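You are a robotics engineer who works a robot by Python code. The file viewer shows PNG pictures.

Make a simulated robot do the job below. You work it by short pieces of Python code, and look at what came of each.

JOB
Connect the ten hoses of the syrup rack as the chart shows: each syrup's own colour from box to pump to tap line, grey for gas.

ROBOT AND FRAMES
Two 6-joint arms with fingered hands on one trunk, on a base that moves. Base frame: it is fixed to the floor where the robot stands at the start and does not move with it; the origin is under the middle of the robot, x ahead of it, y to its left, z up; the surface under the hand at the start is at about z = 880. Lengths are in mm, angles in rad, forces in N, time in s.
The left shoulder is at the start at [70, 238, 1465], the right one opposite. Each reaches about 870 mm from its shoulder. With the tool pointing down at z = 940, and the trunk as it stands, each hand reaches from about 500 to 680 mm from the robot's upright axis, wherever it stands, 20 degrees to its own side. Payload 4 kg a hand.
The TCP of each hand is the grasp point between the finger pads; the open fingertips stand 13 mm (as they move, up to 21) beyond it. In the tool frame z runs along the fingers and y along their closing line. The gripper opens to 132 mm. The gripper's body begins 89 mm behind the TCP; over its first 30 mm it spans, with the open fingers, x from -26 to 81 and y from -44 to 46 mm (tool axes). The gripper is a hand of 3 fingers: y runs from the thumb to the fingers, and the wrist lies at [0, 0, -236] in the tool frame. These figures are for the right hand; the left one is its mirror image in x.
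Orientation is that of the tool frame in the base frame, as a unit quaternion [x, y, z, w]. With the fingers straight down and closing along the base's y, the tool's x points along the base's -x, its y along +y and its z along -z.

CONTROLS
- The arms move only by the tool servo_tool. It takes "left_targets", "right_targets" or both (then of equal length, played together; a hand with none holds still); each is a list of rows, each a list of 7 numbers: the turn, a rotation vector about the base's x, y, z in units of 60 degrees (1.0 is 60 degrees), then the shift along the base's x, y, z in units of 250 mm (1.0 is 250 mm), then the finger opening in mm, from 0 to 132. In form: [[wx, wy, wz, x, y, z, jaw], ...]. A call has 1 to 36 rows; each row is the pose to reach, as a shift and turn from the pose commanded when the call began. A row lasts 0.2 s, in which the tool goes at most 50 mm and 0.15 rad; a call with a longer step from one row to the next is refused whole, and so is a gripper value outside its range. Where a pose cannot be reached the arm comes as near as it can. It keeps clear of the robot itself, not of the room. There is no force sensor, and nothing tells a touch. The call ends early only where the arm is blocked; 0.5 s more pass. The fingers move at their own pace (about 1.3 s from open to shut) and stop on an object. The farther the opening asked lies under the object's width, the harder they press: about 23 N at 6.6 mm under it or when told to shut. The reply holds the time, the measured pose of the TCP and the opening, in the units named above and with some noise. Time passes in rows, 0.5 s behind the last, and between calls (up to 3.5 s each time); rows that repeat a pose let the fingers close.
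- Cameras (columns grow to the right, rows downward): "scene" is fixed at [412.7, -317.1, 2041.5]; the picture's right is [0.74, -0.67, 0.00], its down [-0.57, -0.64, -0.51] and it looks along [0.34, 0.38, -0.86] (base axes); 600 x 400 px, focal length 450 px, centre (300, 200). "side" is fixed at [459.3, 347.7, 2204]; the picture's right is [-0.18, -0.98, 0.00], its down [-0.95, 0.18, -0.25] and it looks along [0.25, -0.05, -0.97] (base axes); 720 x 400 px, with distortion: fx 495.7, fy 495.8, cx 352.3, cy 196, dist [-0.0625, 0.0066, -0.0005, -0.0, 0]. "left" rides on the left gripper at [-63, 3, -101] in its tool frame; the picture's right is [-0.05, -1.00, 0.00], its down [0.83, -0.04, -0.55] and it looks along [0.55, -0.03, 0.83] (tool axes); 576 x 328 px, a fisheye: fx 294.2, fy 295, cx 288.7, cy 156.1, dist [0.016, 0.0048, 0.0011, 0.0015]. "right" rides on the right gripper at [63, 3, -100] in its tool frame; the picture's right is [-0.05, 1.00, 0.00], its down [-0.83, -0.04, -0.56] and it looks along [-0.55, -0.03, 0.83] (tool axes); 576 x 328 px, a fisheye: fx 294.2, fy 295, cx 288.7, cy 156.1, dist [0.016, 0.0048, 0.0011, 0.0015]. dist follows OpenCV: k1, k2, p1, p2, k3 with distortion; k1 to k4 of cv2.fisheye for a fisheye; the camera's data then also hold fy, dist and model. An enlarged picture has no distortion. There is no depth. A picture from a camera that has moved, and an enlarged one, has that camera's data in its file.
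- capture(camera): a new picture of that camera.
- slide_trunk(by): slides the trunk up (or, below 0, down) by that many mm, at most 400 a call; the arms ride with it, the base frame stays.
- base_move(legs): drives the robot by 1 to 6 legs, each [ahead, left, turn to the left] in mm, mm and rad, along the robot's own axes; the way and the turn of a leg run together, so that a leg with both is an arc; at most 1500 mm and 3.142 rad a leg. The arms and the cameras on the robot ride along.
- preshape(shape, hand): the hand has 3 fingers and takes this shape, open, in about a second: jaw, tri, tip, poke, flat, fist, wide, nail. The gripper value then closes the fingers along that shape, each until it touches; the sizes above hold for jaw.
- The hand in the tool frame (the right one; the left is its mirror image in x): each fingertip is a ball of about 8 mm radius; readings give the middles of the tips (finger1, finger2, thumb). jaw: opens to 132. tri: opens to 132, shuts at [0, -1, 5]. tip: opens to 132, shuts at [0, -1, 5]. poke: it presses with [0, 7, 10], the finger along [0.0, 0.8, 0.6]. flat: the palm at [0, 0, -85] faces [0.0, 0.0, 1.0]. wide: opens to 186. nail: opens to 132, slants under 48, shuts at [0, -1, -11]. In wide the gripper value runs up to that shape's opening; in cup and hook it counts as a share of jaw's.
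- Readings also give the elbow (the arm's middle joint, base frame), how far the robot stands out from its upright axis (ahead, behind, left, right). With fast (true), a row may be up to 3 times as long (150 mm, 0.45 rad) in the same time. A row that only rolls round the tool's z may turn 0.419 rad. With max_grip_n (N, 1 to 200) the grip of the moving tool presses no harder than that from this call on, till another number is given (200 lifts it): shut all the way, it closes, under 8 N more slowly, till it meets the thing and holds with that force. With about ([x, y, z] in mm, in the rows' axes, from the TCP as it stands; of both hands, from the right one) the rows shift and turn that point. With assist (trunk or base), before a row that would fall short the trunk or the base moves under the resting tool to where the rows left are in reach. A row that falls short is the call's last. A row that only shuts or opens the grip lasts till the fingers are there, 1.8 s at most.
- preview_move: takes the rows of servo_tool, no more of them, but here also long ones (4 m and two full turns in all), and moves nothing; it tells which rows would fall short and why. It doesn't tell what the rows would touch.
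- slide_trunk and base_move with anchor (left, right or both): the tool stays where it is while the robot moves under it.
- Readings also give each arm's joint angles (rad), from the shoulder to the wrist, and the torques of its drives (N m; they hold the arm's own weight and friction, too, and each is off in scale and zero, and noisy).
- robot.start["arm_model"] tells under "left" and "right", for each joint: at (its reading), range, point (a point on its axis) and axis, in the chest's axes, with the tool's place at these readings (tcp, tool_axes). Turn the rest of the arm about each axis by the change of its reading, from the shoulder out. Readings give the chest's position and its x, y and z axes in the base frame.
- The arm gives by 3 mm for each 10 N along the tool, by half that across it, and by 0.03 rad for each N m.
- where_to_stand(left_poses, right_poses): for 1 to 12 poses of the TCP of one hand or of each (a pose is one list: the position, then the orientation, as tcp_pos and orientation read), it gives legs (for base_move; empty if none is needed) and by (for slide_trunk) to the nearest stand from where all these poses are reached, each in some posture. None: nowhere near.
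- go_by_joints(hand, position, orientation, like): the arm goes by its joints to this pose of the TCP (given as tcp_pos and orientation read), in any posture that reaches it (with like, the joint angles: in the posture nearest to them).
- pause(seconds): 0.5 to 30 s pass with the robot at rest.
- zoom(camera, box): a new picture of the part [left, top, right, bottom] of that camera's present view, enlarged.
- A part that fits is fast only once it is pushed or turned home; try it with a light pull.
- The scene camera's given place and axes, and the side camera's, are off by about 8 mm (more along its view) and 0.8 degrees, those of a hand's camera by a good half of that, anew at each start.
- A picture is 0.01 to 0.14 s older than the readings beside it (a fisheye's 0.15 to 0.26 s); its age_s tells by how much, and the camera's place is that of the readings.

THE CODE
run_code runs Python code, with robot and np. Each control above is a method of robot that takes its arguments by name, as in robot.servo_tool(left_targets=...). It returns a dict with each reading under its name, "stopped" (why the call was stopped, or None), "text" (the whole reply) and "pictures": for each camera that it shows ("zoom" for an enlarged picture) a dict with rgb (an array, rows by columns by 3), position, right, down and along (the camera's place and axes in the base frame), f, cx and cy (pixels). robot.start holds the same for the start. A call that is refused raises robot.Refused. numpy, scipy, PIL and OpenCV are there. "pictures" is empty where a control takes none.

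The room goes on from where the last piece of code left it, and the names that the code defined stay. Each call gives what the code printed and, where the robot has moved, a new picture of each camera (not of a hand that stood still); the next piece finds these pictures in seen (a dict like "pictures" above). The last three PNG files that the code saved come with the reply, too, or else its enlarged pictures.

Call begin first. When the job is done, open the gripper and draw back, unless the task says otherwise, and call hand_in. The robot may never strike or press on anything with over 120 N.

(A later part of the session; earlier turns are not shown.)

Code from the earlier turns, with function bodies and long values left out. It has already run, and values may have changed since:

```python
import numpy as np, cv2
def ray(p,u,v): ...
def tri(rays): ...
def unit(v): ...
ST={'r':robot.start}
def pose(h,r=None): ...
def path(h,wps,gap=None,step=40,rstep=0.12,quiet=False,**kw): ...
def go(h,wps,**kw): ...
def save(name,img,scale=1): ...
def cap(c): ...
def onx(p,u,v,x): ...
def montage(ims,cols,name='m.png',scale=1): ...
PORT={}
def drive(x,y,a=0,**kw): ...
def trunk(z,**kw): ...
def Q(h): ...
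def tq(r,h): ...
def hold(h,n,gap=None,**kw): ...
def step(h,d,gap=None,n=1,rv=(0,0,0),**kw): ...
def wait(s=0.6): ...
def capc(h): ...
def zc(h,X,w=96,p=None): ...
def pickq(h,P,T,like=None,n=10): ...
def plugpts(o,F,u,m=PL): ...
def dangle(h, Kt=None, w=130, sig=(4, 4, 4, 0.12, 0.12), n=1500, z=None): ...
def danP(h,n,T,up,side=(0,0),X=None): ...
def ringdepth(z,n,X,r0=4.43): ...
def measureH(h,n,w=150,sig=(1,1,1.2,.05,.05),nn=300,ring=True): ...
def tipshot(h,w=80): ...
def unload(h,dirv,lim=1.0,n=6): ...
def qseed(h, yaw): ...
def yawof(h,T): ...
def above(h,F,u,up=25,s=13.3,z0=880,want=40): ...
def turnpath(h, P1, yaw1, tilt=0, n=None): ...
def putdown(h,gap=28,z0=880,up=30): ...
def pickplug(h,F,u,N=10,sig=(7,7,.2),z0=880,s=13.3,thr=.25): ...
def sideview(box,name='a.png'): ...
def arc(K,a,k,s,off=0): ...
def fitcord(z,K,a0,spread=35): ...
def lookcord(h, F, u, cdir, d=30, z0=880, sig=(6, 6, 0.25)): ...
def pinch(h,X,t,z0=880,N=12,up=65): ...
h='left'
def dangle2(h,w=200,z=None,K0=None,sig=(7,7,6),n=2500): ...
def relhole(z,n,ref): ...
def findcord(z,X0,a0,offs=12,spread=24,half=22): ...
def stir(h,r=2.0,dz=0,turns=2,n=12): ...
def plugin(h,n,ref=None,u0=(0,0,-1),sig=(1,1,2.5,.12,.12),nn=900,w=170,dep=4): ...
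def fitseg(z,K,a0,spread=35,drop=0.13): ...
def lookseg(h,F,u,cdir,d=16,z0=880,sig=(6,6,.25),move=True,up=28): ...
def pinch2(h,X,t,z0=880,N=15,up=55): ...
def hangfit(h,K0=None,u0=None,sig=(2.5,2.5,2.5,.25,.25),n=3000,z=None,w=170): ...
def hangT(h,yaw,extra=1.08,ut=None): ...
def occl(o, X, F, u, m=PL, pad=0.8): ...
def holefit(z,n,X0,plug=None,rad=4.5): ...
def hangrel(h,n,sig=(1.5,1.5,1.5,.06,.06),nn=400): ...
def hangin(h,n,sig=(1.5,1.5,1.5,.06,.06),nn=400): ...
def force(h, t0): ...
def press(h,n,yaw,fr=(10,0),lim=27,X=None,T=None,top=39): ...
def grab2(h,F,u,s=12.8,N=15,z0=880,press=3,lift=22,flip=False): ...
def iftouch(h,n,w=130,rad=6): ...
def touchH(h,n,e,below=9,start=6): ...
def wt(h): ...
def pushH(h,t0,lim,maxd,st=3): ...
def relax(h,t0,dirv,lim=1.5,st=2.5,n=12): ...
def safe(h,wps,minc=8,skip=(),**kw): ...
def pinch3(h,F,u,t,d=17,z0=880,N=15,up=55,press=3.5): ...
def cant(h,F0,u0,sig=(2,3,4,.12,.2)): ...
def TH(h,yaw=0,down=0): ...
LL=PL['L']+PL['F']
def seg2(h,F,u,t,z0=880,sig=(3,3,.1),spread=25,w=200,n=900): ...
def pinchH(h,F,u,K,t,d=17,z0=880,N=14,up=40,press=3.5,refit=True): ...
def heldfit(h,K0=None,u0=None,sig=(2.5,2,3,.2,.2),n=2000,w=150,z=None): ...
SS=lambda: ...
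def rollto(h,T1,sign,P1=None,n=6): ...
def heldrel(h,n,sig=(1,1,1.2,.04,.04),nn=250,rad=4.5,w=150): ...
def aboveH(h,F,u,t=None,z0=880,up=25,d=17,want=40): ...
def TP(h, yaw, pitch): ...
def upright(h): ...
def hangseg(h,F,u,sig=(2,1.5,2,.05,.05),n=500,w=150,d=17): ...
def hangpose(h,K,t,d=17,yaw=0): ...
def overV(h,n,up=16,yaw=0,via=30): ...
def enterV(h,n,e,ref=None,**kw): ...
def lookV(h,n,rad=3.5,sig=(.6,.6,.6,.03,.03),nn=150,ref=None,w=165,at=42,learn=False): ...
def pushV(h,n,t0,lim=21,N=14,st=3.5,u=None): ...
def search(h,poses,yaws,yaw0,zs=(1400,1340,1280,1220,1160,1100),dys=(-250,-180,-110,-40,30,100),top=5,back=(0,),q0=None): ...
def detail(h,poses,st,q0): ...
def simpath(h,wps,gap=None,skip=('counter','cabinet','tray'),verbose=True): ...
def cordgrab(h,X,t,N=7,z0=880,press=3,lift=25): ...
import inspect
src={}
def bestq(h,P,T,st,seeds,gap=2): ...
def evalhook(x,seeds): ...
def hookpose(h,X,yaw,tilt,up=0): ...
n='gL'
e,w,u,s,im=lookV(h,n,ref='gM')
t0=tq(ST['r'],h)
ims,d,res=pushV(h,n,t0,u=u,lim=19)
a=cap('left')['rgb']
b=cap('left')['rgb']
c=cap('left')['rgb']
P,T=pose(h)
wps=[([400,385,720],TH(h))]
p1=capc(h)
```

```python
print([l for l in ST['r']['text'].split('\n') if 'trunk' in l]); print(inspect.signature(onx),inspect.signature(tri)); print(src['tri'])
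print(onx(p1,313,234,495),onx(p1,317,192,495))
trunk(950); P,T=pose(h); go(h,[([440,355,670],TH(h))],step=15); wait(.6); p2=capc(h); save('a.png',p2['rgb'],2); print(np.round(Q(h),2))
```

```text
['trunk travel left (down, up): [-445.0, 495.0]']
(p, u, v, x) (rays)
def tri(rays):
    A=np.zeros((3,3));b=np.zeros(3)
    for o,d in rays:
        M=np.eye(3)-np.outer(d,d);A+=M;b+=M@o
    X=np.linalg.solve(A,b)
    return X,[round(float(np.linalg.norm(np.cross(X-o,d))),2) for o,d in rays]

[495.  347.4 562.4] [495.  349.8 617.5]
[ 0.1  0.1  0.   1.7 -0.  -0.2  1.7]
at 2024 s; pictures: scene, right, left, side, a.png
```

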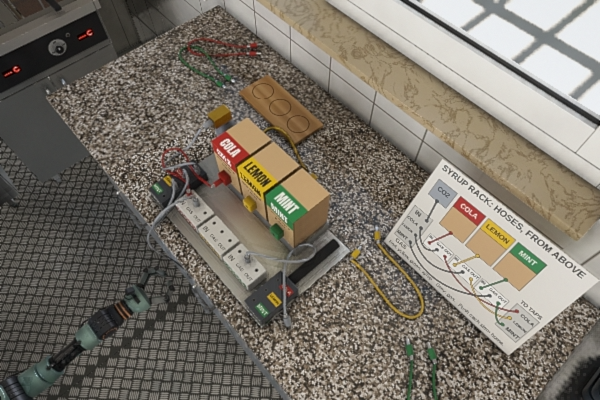

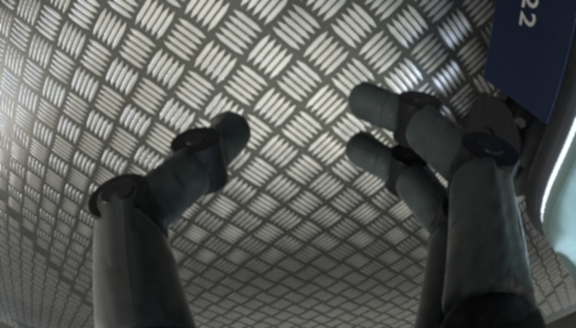

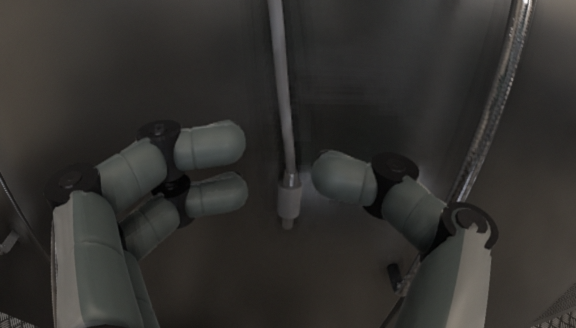

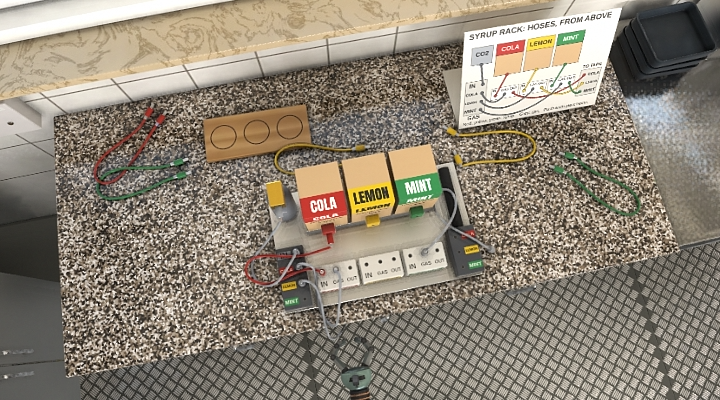

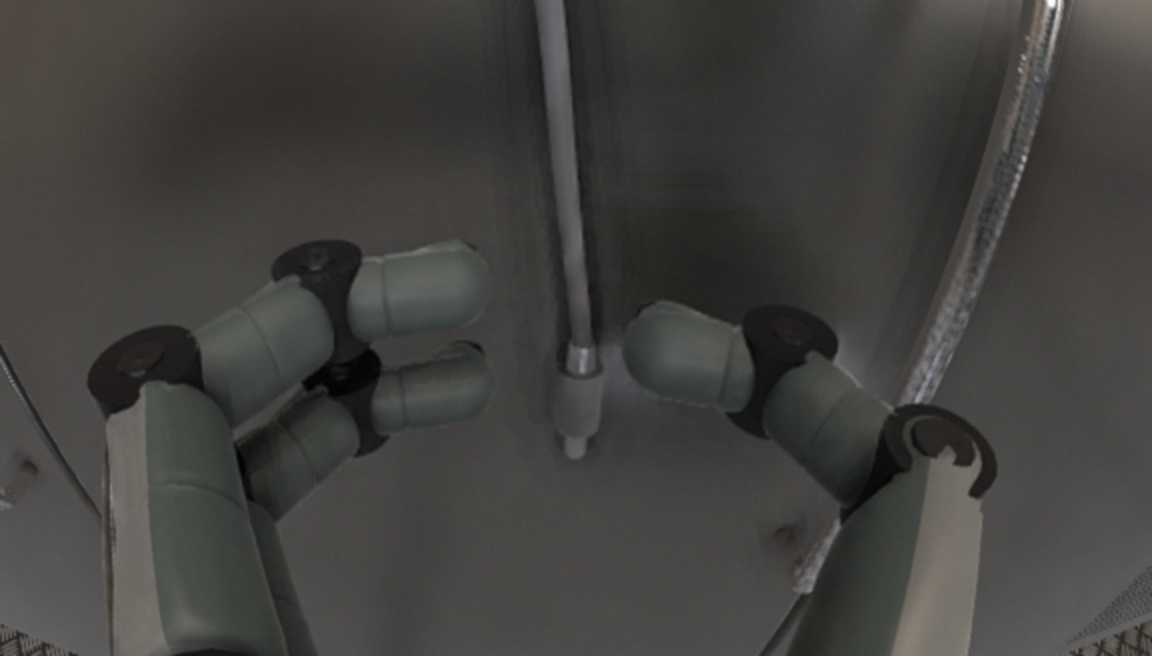

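```python
print(tri([ray(p1,313,234),ray(p2,287.5,229)]) if isinstance(ray(p1,1,1),tuple) else tri([(p1['position'],ray(p1,313,234)),(p2['position'],ray(p2,287.5,229))]))
Kh=onx(p2,290.5,174,495); Th_=onx(p2,287.5,228,495); print(Kh,Th_); u=unit(Th_-Kh)
F,u,K,t,s,im0=hangseg(h,Kh+LL*u,u,sig=(3,2,3,.06,.06),n=1000)
trunk(915); P,T=hangpose(h,K,t); print(P)
go(h,[(P-[30,0,0],T)],gap=22,step=12)
F,u,K,t,s,im=hangseg(h,F,u,sig=(3,2,3,.06,.06),n=1000); montage([im0,im],2,'a.png'); print(hangpose(h,K,t)[0],np.round(Q(h),2))
```

```text
(array([485.5, 349.2, 573.7]), [0.43, 0.43])
[495.  349.2 617.3] [495.  348.6 565.2]
hangseg K [496.  348.7 619.3] u [-0.05, -0.0, -1.0] 0.313 t [0.05, 0.14, 0.99] 0.29 tool [49.3 -8.5 56.8]
[508.1 351.1 636.2]
hangseg K [494.8 347.  619.5] u [-0.04, -0.0, -1.0] 0.362 t [0.04, 0.12, 0.99] 0.26 tool [14.7 -0.5 17.8]
[506.8 349.1 636.4] [ 0.2  0.1  0.   1.6  0.  -0.2  1.8]
at 2027 s; pictures: scene, right, left, side, a.png
```

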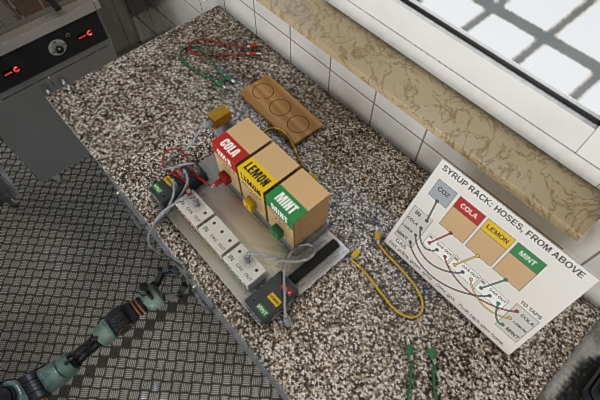

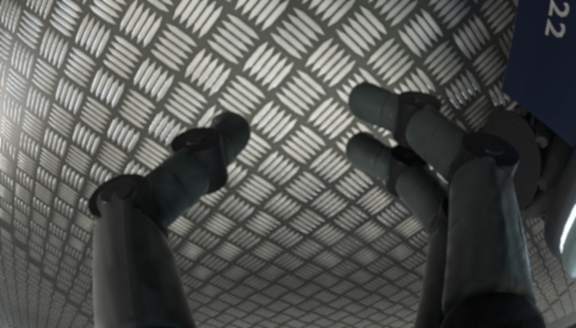

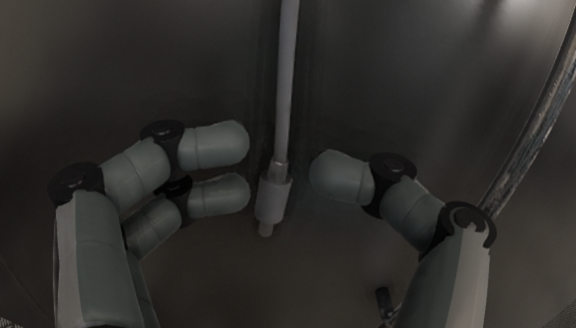

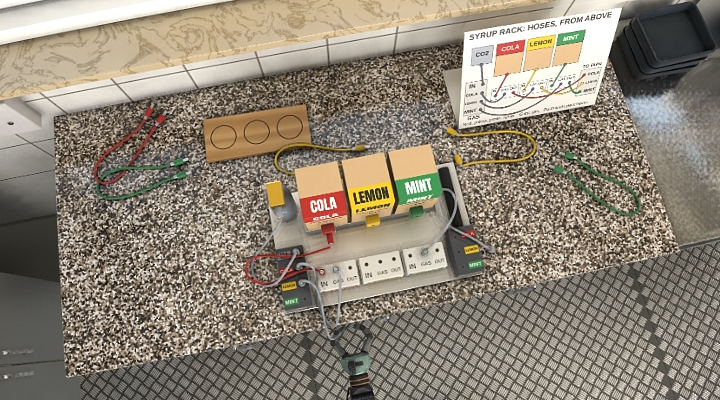

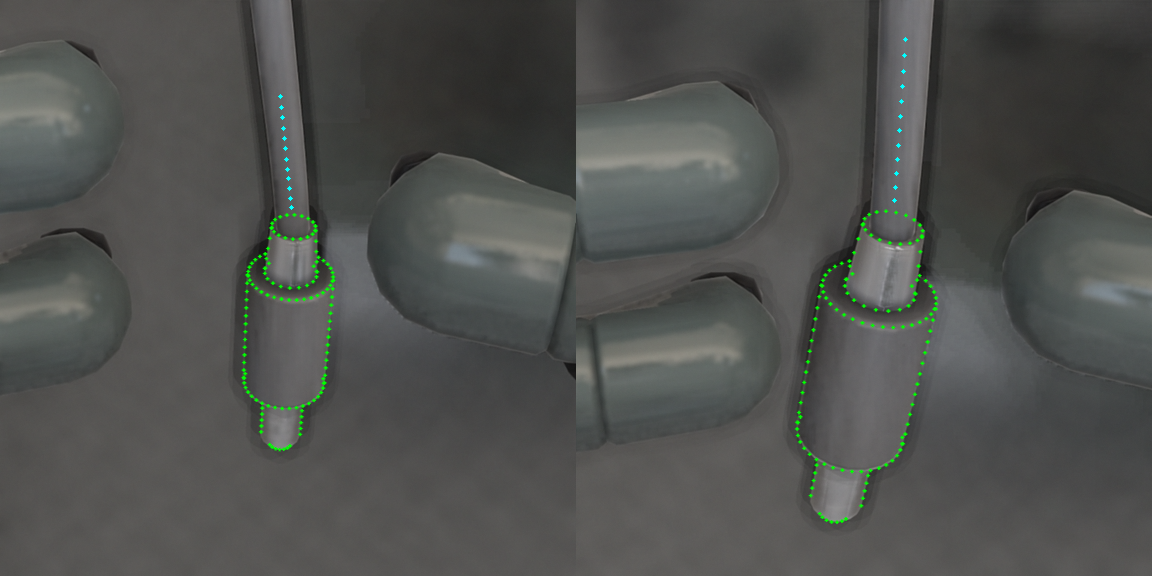

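```python
def hanggrab(h,F,u,K,t,d=17.5,xmax=504.5):
    P,T=hangpose(h,K,t,d); P[0]=min(P[0],xmax)
    go(h,[(P-[10,0,0],T)],gap=20,step=8)
    F,u,K,t,s,im=hangseg(h,F,u,sig=(1.5,1,1.5,.04,.04),n=300); P2,T=hangpose(h,K,t,d); P2[0]=min(P2[0],xmax)
    if s>.2 and np.linalg.norm(P2-P)<5: P=P2
    t0=tq(ST['r'],h); path(h,[(P,T)],step=4); print('force',force(h,t0),pose(h)[0])
    r=hold(h,7,gap=0,max_grip_n=14); step(h,[-25,0,3],n=4); r=step(h,[-45,0,12],n=4); print(r[h+'_fingertips']); wait(1)
    return im
im0=hanggrab(h,F,u,K,t)
tip,uu,s,im,z=heldfit(h,[17,-4,-11],[1,0,0]); montage([im0,im],2,'a.png')
```

```text
hangseg K [495.1 347.  619.9] u [-0.04, -0.0, -1.0] 0.35 t [0.04, 0.12, 0.99] 0.25 tool [16.5  0.9  0.1]
force [-0.7  0.5  0.4] [505.6 351.3 640.7]
[[-12.1, 7.1, -9.4], [12.2, 5.8, -10.4], [-0.2, -10.6, -12.0]]
hang K [ 17.8  -6.1 -11.1] u tool [0.993, 0.12, -0.009] tip [422.1 343.  584.2] lean [-0.7  0.1] 0.323
at 2037 s; pictures: scene, left, side, a.png
```

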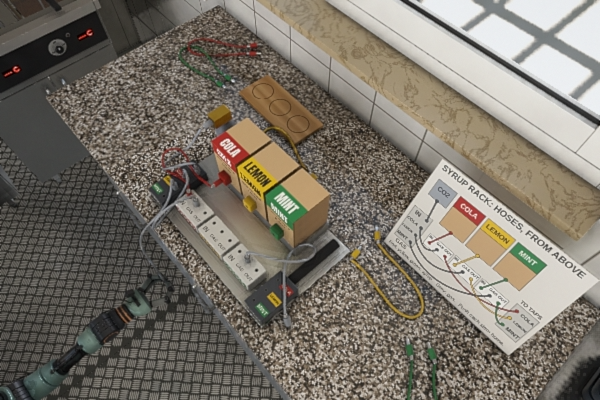

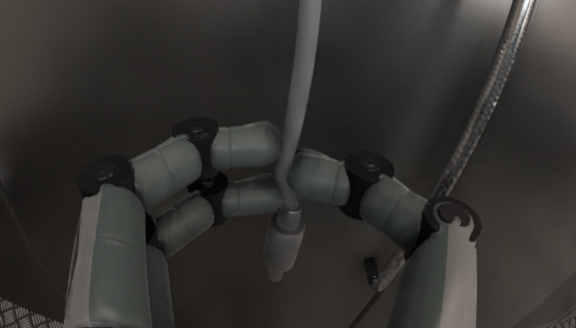

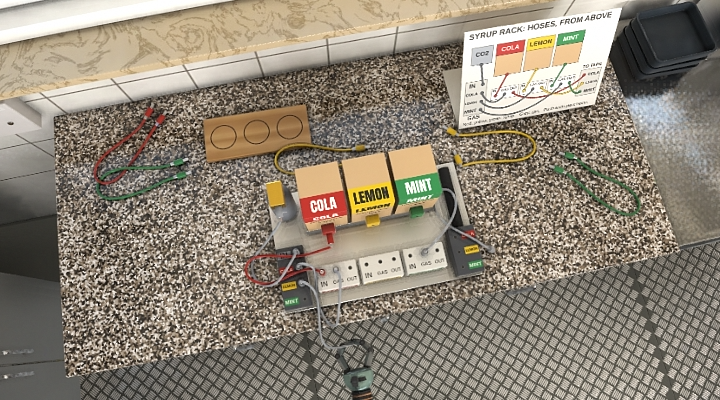

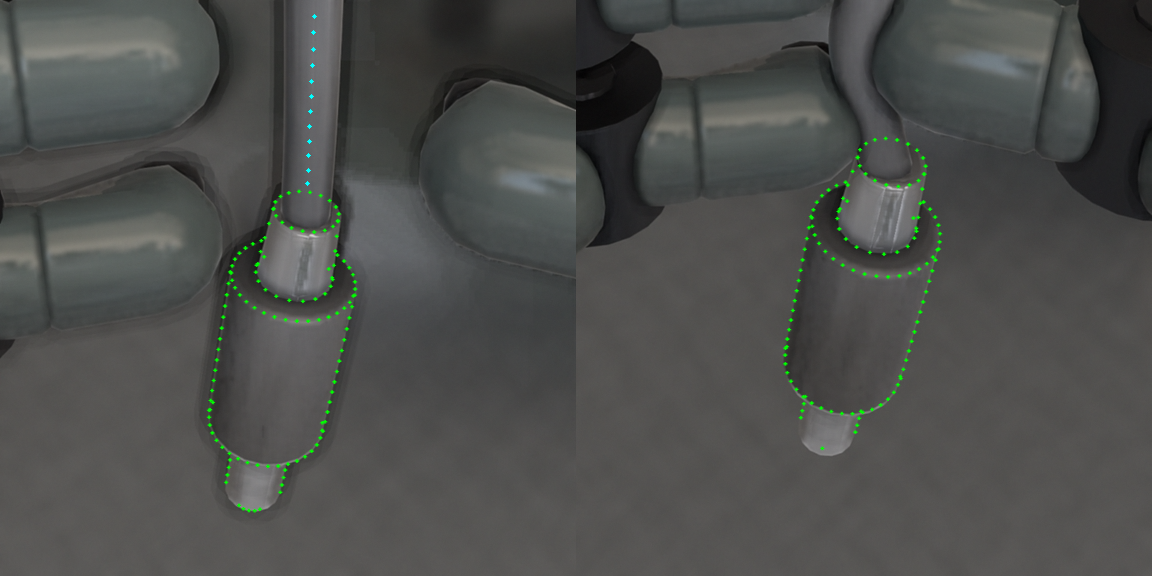

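```python
tip,uu,s,im,z=heldfit(h,[16,-6,-14],[1,.12,0],sig=(2,1,3,.1,.1),n=2500); P,T=pose(h); z2=zc(h,P+T@np.array([0,0,-12]),130); montage([im,z2['rgb']],2,'a.png')
```

```text
hang K [ 16.8  -6.1 -12.2] u tool [0.993, 0.119, 0.006] tip [421.8 343.1 585.2] lean [0.1 0. ] 0.33
at 2037 s; pictures: a.png
```

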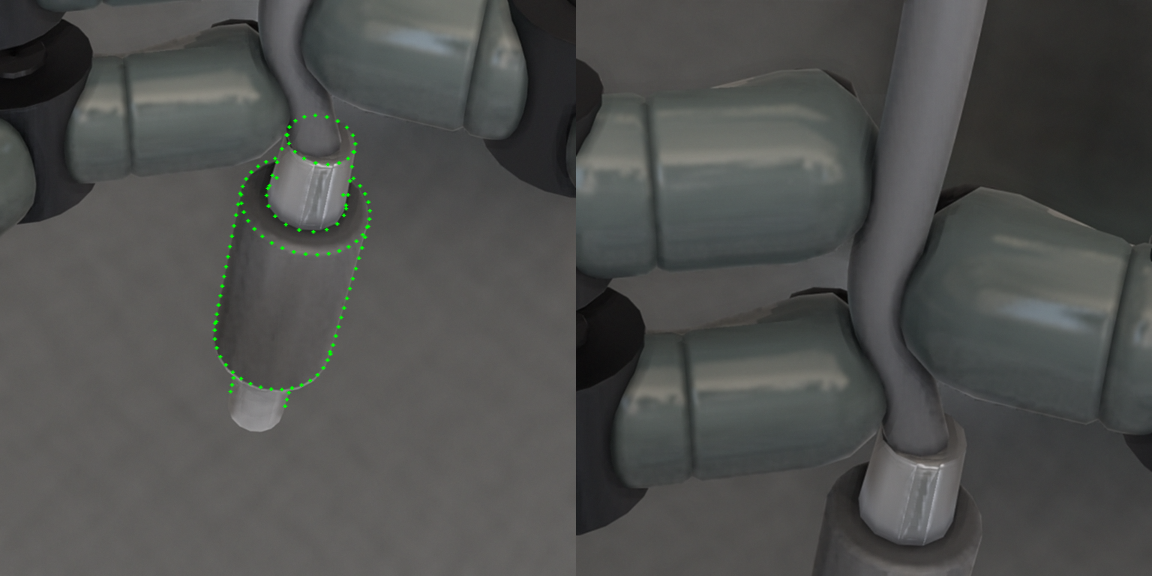

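```python
P,T=pose(h); go(h,[([415,330,690],TH(h))],step=12); trunk(1160); a=cap('left')['rgb']; print(pose(h)[0])
go(h,[([420,300,1000],TH(h)),([440,270,1045],TH(h))],step=15); wait(.5); b=cap('left')['rgb']; montage([a,b],2,'c.png'); z=sideview([230,220,430,380])
```

```text
[417.9 328.4 936.9]
PREVIEW: left hand would fall short: row 3 (row 3: the arm would meet the robot's body; short by 29.0 mm and 0.0 rad; the last pose is in reach with the trunk moved by 150.0 mm; with assist the robot looks for a place from which the rows are in reach)
Traceback (most recent call last):
  File "code279", line 2, in <module>
    go(h,[([420,300,1000],TH(h)),([440,270,1045],TH(h))],step=15); wait(.5); b=cap('left')['rgb']; montage([a,b],2,'c.png'); z=sideview([230,220,430,380])
    ~~^^^^^^^^^^^^^^^^^^^^^^^^^^^^^^^^^^^^^^^^^^^^^^^^^^^^^^^^^^^
RuntimeError: preview fails
at 2043 s; pictures: scene, right, left, side
```

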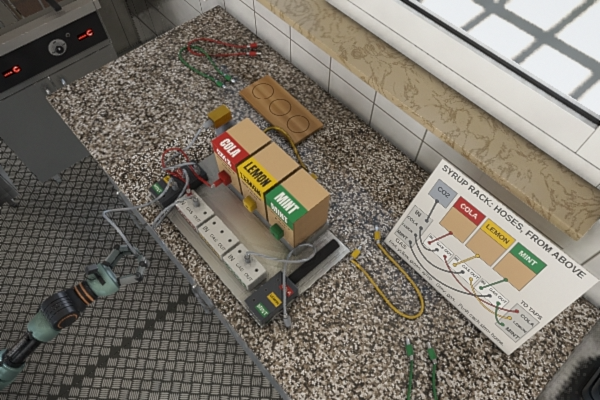

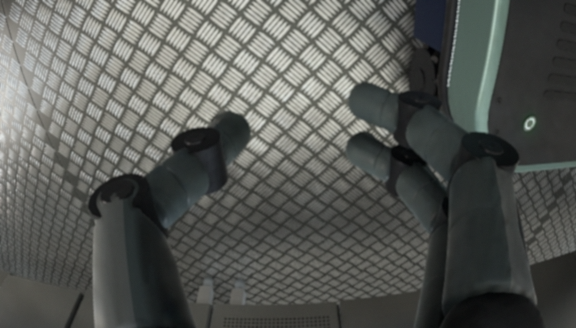

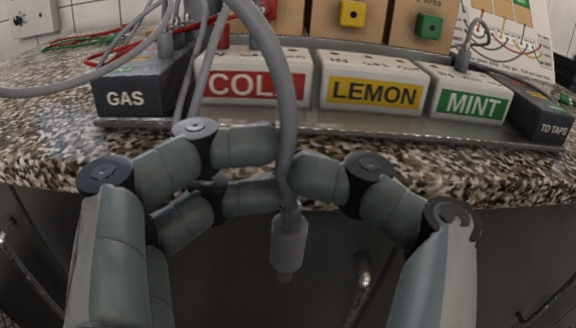

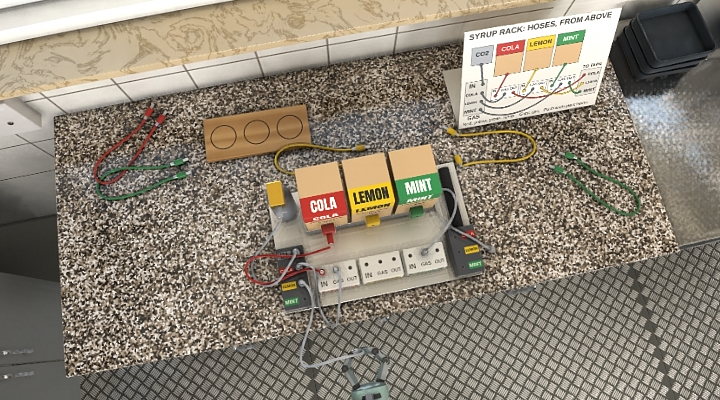

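```python
go(h,[([400,365,1000],TH(h)),([390,380,1045],TH(h))],step=15)
drive(-200,0,0); drive(-60,-58,0); hold(h,4,gap=0,max_grip_n=23); wait(1); print(pose(h)[0])
tip,uu,s,im,z=heldfit(h,sig=(2,2,2,.2,.2)); save('c.png',im); z=sideview([260,220,460,360])
```

```text
base [-199.1, -1.6, -0.008] None
base [-61.2, -55.9, -0.008] None
[ 556.4  241.  1044.3]
hang K [ 17.5  -7.1 -11.5] u tool [1.0, 0.004, 0.014] tip [545.  233.8 974.4] lean [0.7 0.2] 0.446
at 2066 s; pictures: scene, right, left, side, c.png, a.png
```

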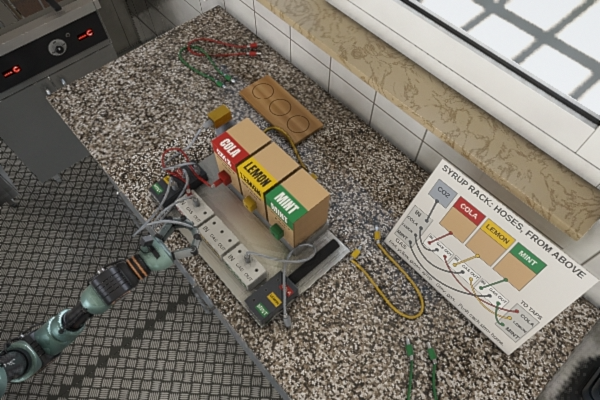

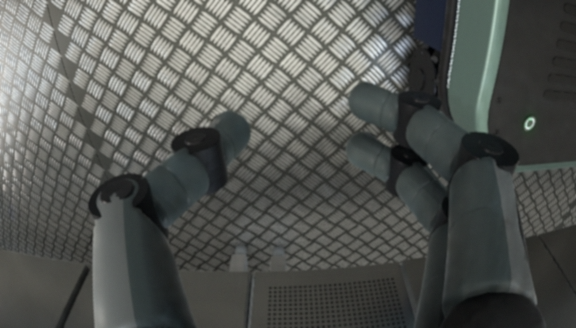

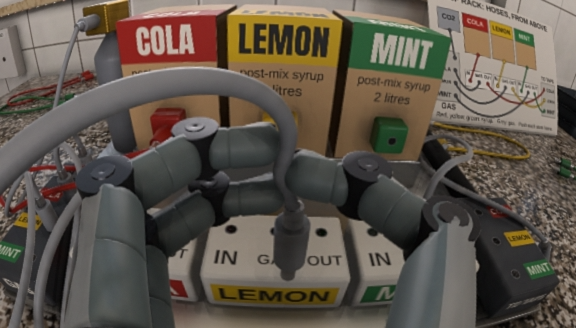

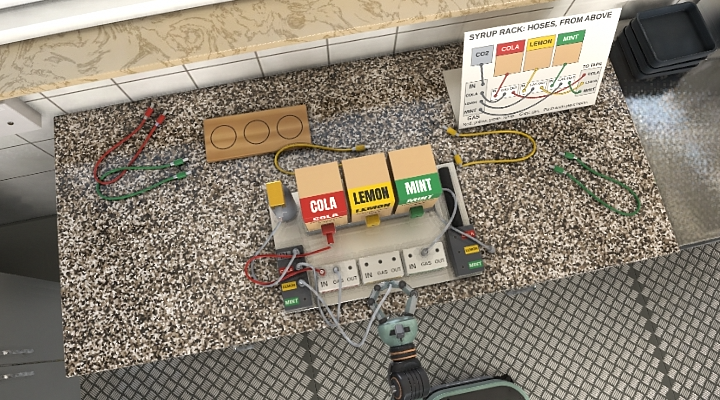

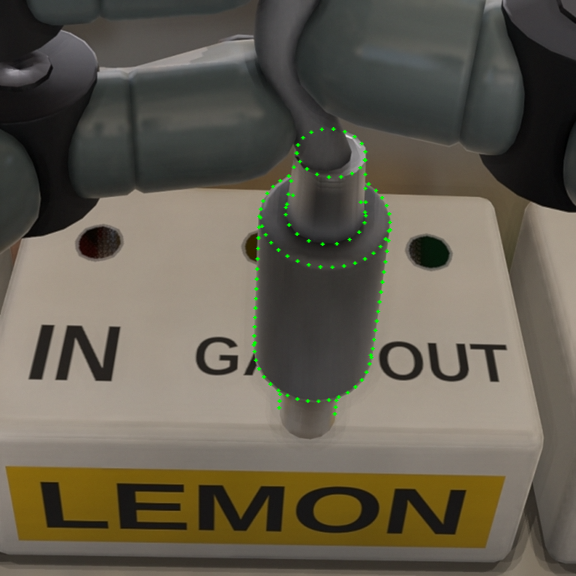

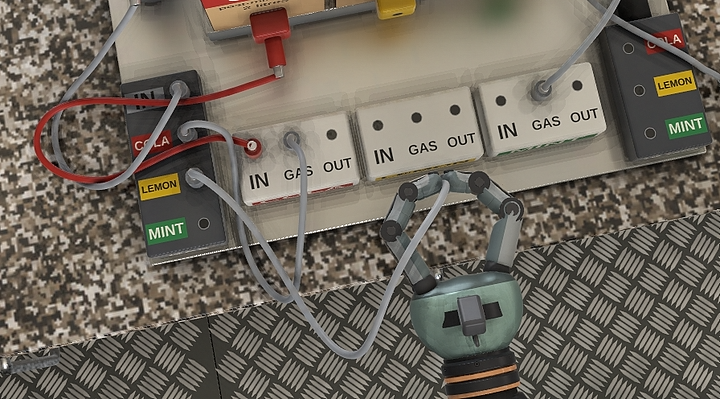

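```python
def centreV(h,n,ref,yaw=0):
    e,w,u,s,im1=overV(h,n,up=18,yaw=yaw)
    if np.linalg.norm(u[:2])>.035: upright(h)
    step(h,[e[0],e[1],e[2]+13],n=3)
    e,w,u,s,im0=lookV(h,n,ref=ref,learn=True)
    assert s>.2 and np.linalg.norm(e[:2])<5
    step(h,e+[0,0,3.5],n=3)
    e,w,u,s,im=lookV(h,n,ref=ref); montage([im0,im],2,'a.png'); return e,u
drive(-25,-58,0); n='lG'; e,u=centreV(h,n,'lO')
```

```text
base [-25.5, -56.2, -0.004] None
hang K [ 17.2  -7.  -11.7] u tool [0.999, -0.016, -0.033] tip [576.1 231.9 974.7] lean [-2. -1.] 0.349
hang K [ 17.3  -7.3 -11.3] u tool [0.999, -0.021, -0.039] tip [616.  239.9 951.7] lean [-0.4 -0.5] 0.312
   hole-tip [ -1.9   1.9 -21. ] if touching [-14.2   2.5   0. ] ring 0.45 seen 1.0 dX [ 0.3 -0.   0. ]
hang K [ 17.3  -7.2 -11.2] u tool [0.998, -0.03, -0.048] tip [612.3 241.6 943.9] lean [-0.9 -1.1] 0.316
   offset [-0.33, 36.45, 0.19] 0.47
   hole-tip [  0.6  -0.1 -13.2] if touching [-7.7  0.6  0. ] ring 0.41 seen 1.0 dX [-0.8 -0.2  0. ]
hang K [ 17.6  -7.3 -11.1] u tool [0.999, -0.018, -0.03] tip [611.7 241.8 934.8] lean [ 0.1 -0.4] 0.309
   hole-tip [ 1.7 -0.8 -4.2] if touching [-1.2 -0.6  0. ] ring 0.45 seen -1 dX [-0.4 -0.7  0. ]
at 2082 s; pictures: scene, right, left, side, a.png
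```

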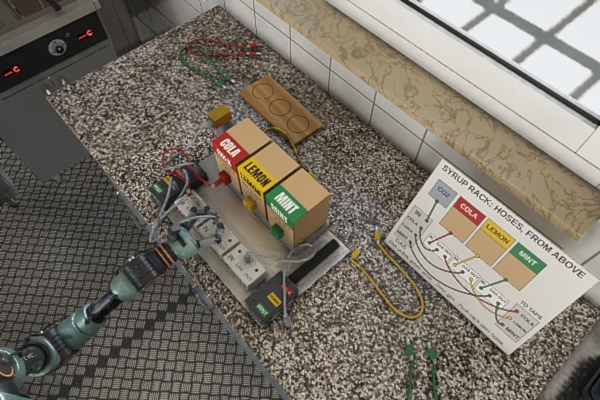

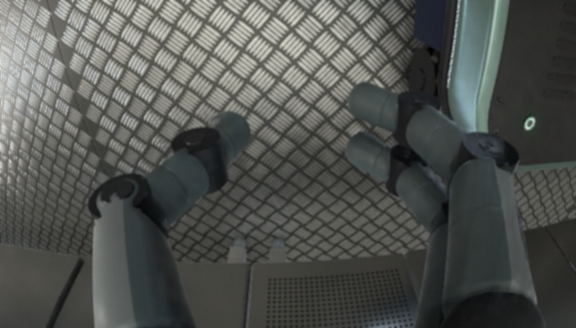

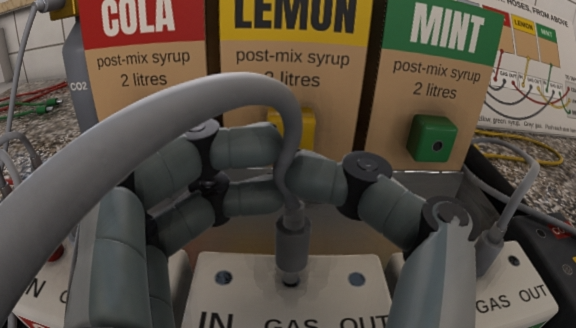

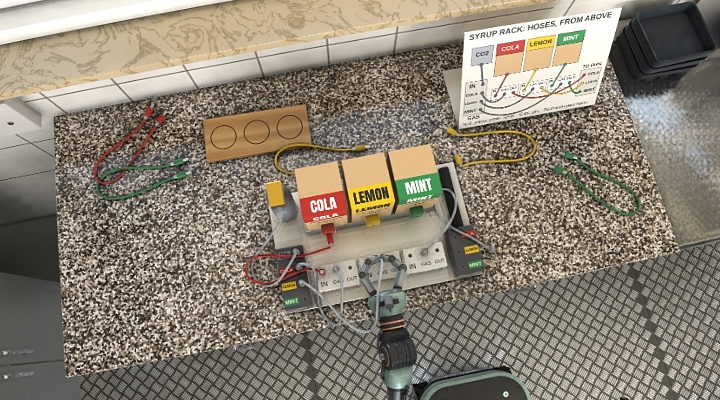

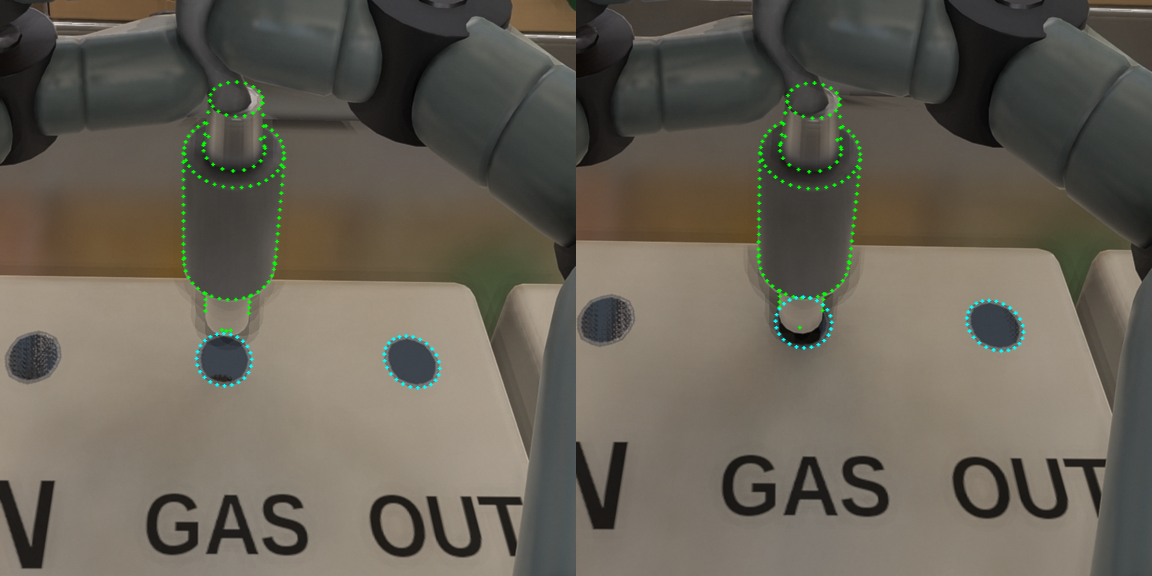

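```python
t0=tq(ST['r'],h); step(h,[e[0],e[1],-3.5],n=3)
ims,d,res=pushV(h,n,t0,u=u,lim=19); montage(ims[-6:],3,'a.png',.8)
```

```text
depth 0.3 force [ 2.1 -0.8  3.5] lean [1.3 2.9] K [ 16.6  -9.9 -10.2] 0.231
   depth 3.0 force [1.5 0.2 3.1] lean [-2.3  2.6] K [ 15.8 -10.9 -10.6] 0.282
   depth 3.7 force [1.5 0.3 4.7] lean [-2.3  3.1] K [ 14.7 -11.6  -9.4] 0.297
   depth 7.8 force [ 2.2 -0.7  3.9] lean [-3.   1.2] K [ 14.5 -11.9  -9. ] 0.284
   depth 9.5 force [ 4.  -0.2  5.8] lean [-2.4  1.8] K [ 13.9 -12.1  -8.5] 0.307
   depth 10.9 force [ 2.4 -0.2  7.8] lean [-1.5  2.9] K [ 11.9 -13.2  -7.8] 0.267
   depth 11.5 force [ 3.  -0.7  9.1] lean [-1.1  1.8] K [ 10.6 -13.5  -7.8] 0.274
   depth 11.2 force [ 3.7 -0.4 12.7] lean [-0.5  1.7] K [  9.2 -13.7  -7.6] 0.27
   depth 12.0 force [ 5.2  0.1 15.6] lean [0.1 1.8] K [  8.8 -13.4  -7.2] 0.27
   depth 15.2 force [ 5.  -1.1 15.6] lean [0.2 0.7] K [  8.3 -13.9  -7.3] 0.214
   depth 15.8 force [ 5.4 -0.6 18.1] lean [1.3 0.7] K [  8.2 -13.7  -7.6] 0.212
   depth 15.2 force [ 5.   0.2 22.4] lean [1.2 0.5] K [  7.9 -13.6  -7.8] 0.214
full force
at 2099 s; pictures: scene, left, side, a.png
```

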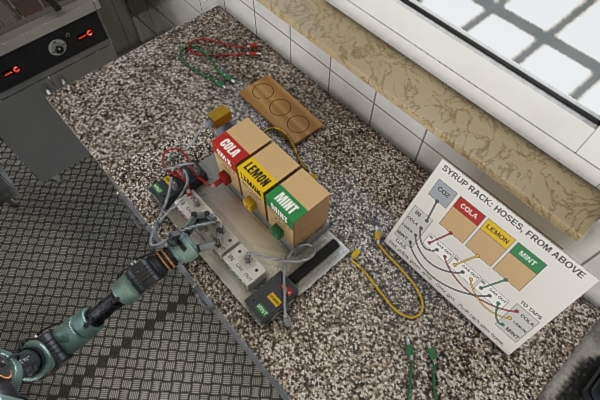

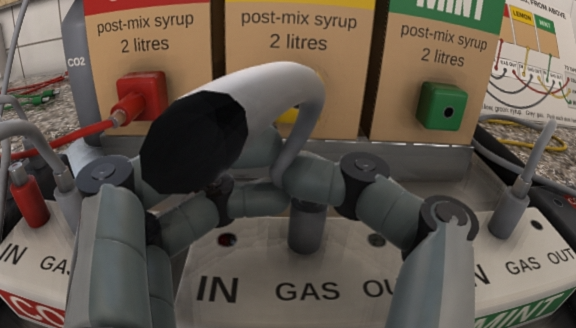

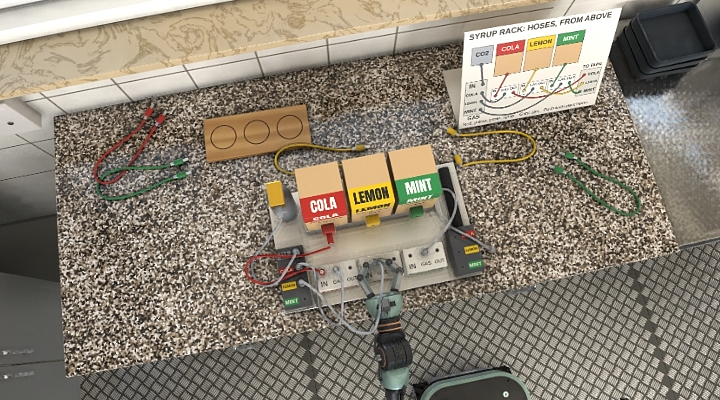

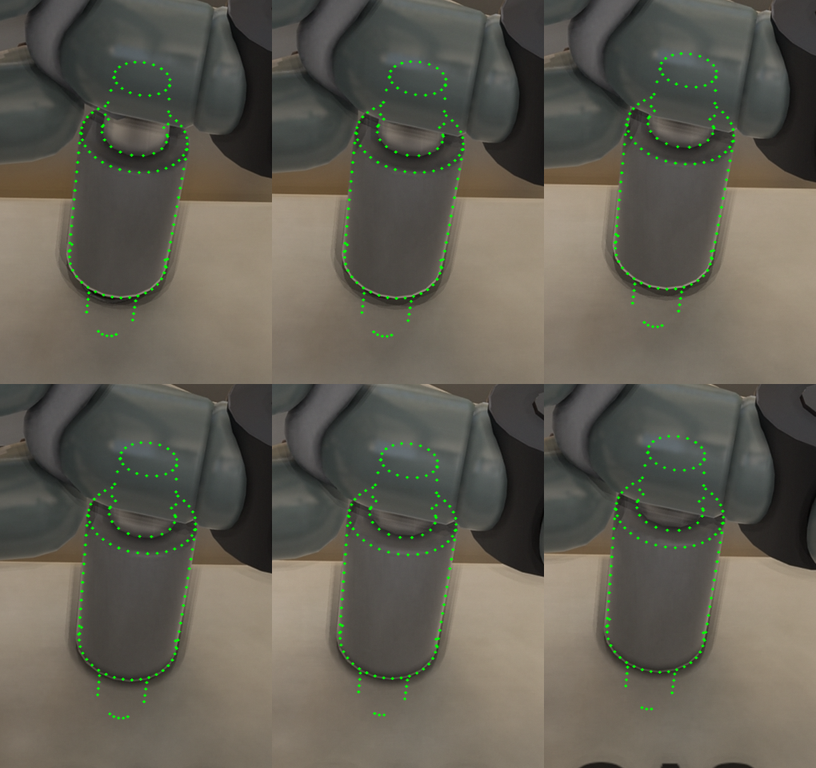

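```python
relax(h,t0,[0,0,1]); hold(h,3,gap=26); wait(.5); a=cap('left')['rgb']
P,T=pose(h); go(h,[(P-35*T[:,2]+[0,0,0],T)],step=8); wait(.5); zz=zc(h,PORT[n]+[0,-15,10],220); b=cap('left')['rgb']
montage([a,b],2,'c.png'); save('b.png',zz['rgb']); z=sideview([260,220,460,360]); print(pose(h)[0])
```

```text
relaxed [ 1.4 -1.9  0.9]
[587.  255.  980.1]
at 2107 s; pictures: scene, left, side, c.png, b.png, a.png
```

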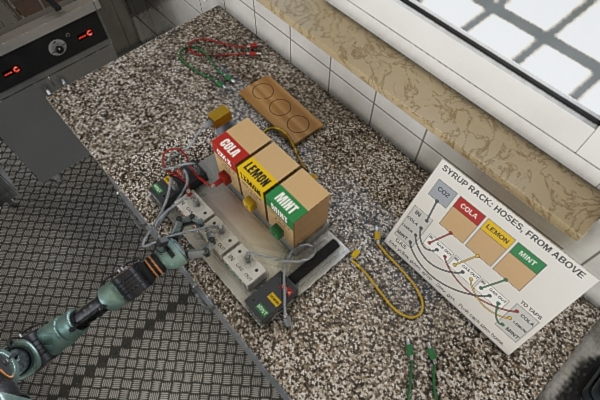

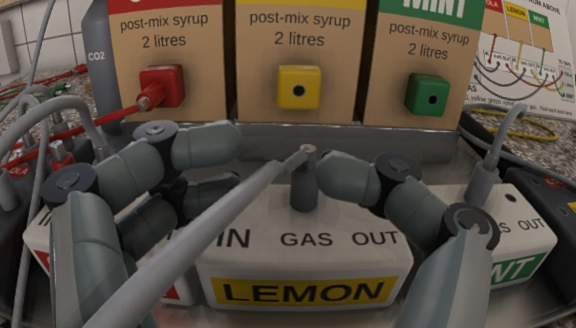

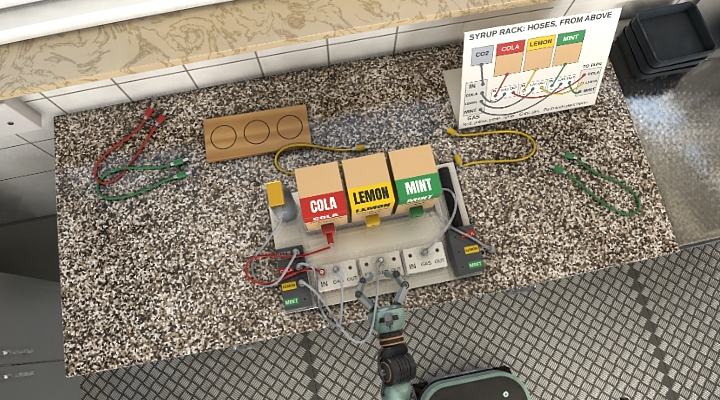

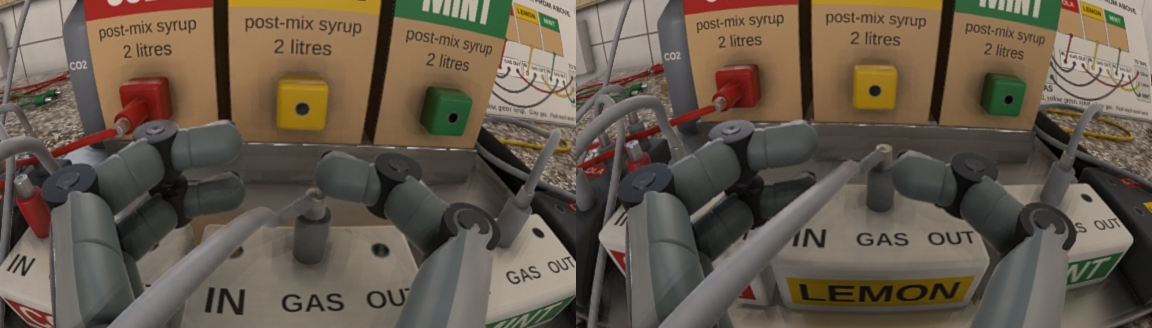

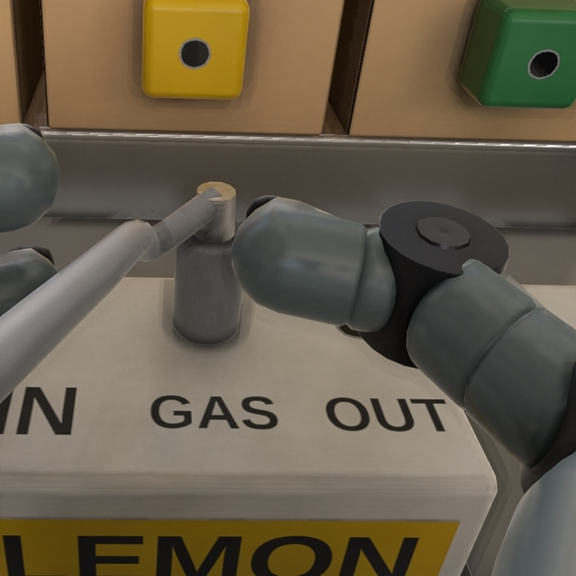

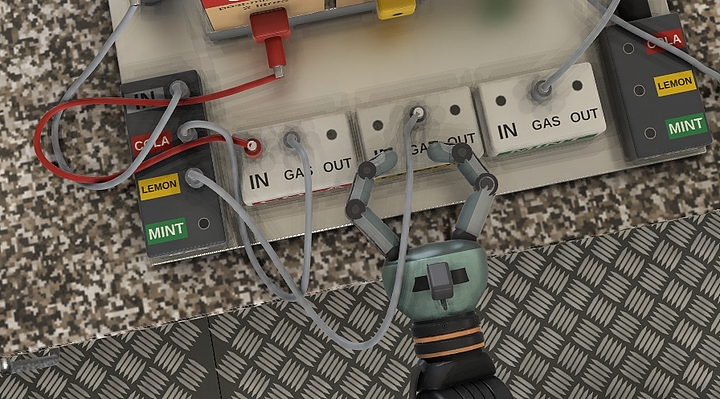

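```python
hold(h,4,gap=60); drive(-100,-58,0); a=cap('left')['rgb']; P,T=pose(h); go(h,[(P+[0,0,-25],T)],step=10); drive(-210,-58,0); wait(.5); b=cap('left')['rgb']
montage([a,b],2,'c.png'); z=sideview([260,190,520,370]); print(pose(h)[0])
```

```text
base [-98.9, -62.8, -0.006] None
base [-211.3, -57.8, -0.015] None
[405.7 255.1 958.5]
at 2114 s; pictures: scene, right, left, side, c.png, a.png
```

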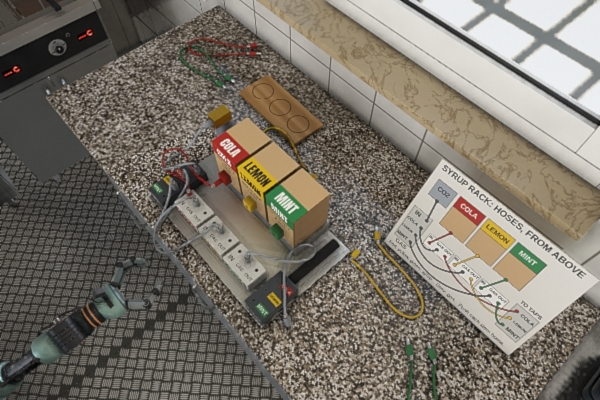

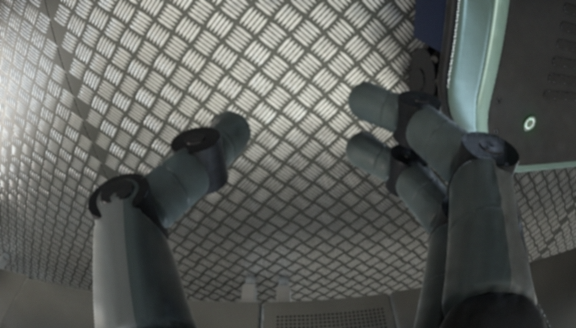

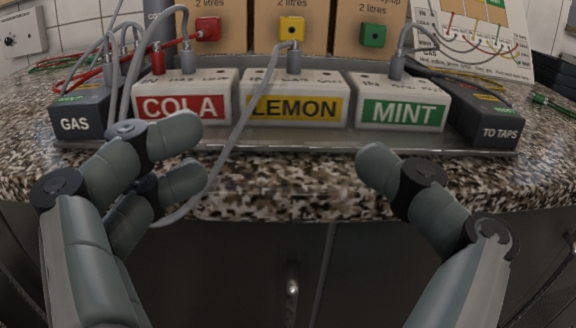

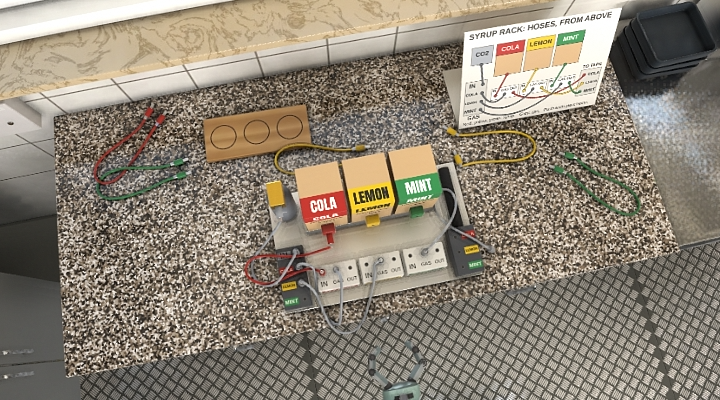

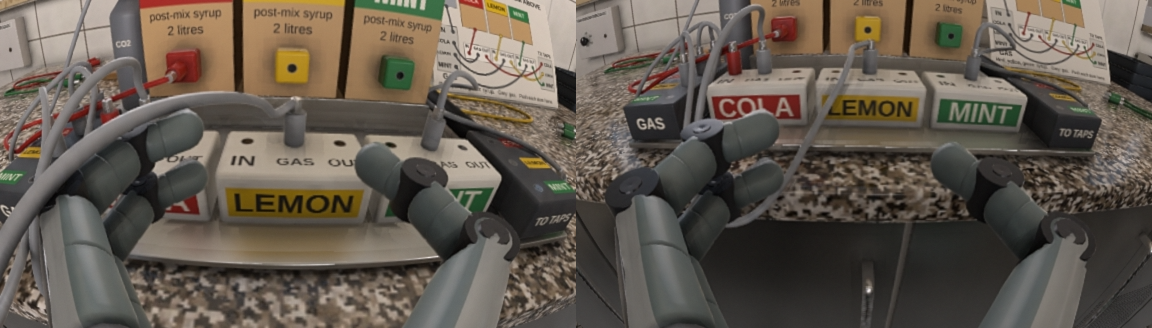

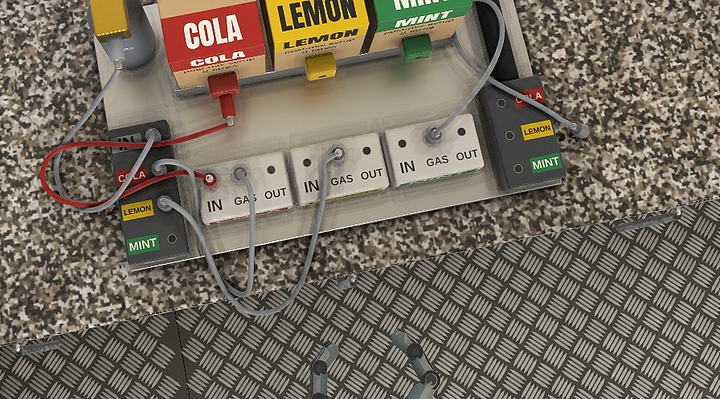

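```python
trunk(1230); drive(-150,-320,0); P,T=pose(h); go(h,[([500,-20,1010],TH(h,0,15))],step=25,gap=30); wait(.5); p1=capc(h); save('c.png',p1['rgb'],2)
zs=sideview([420,185,520,275]); print(np.round(Q(h),2))
```

```text
base [-146.6, -318.6, -0.011] None
[ 0.1  0.3  0.   2.   0.1 -0.8  1.8]
at 2119 s; pictures: scene, right, left, side, c.png, a.png
```

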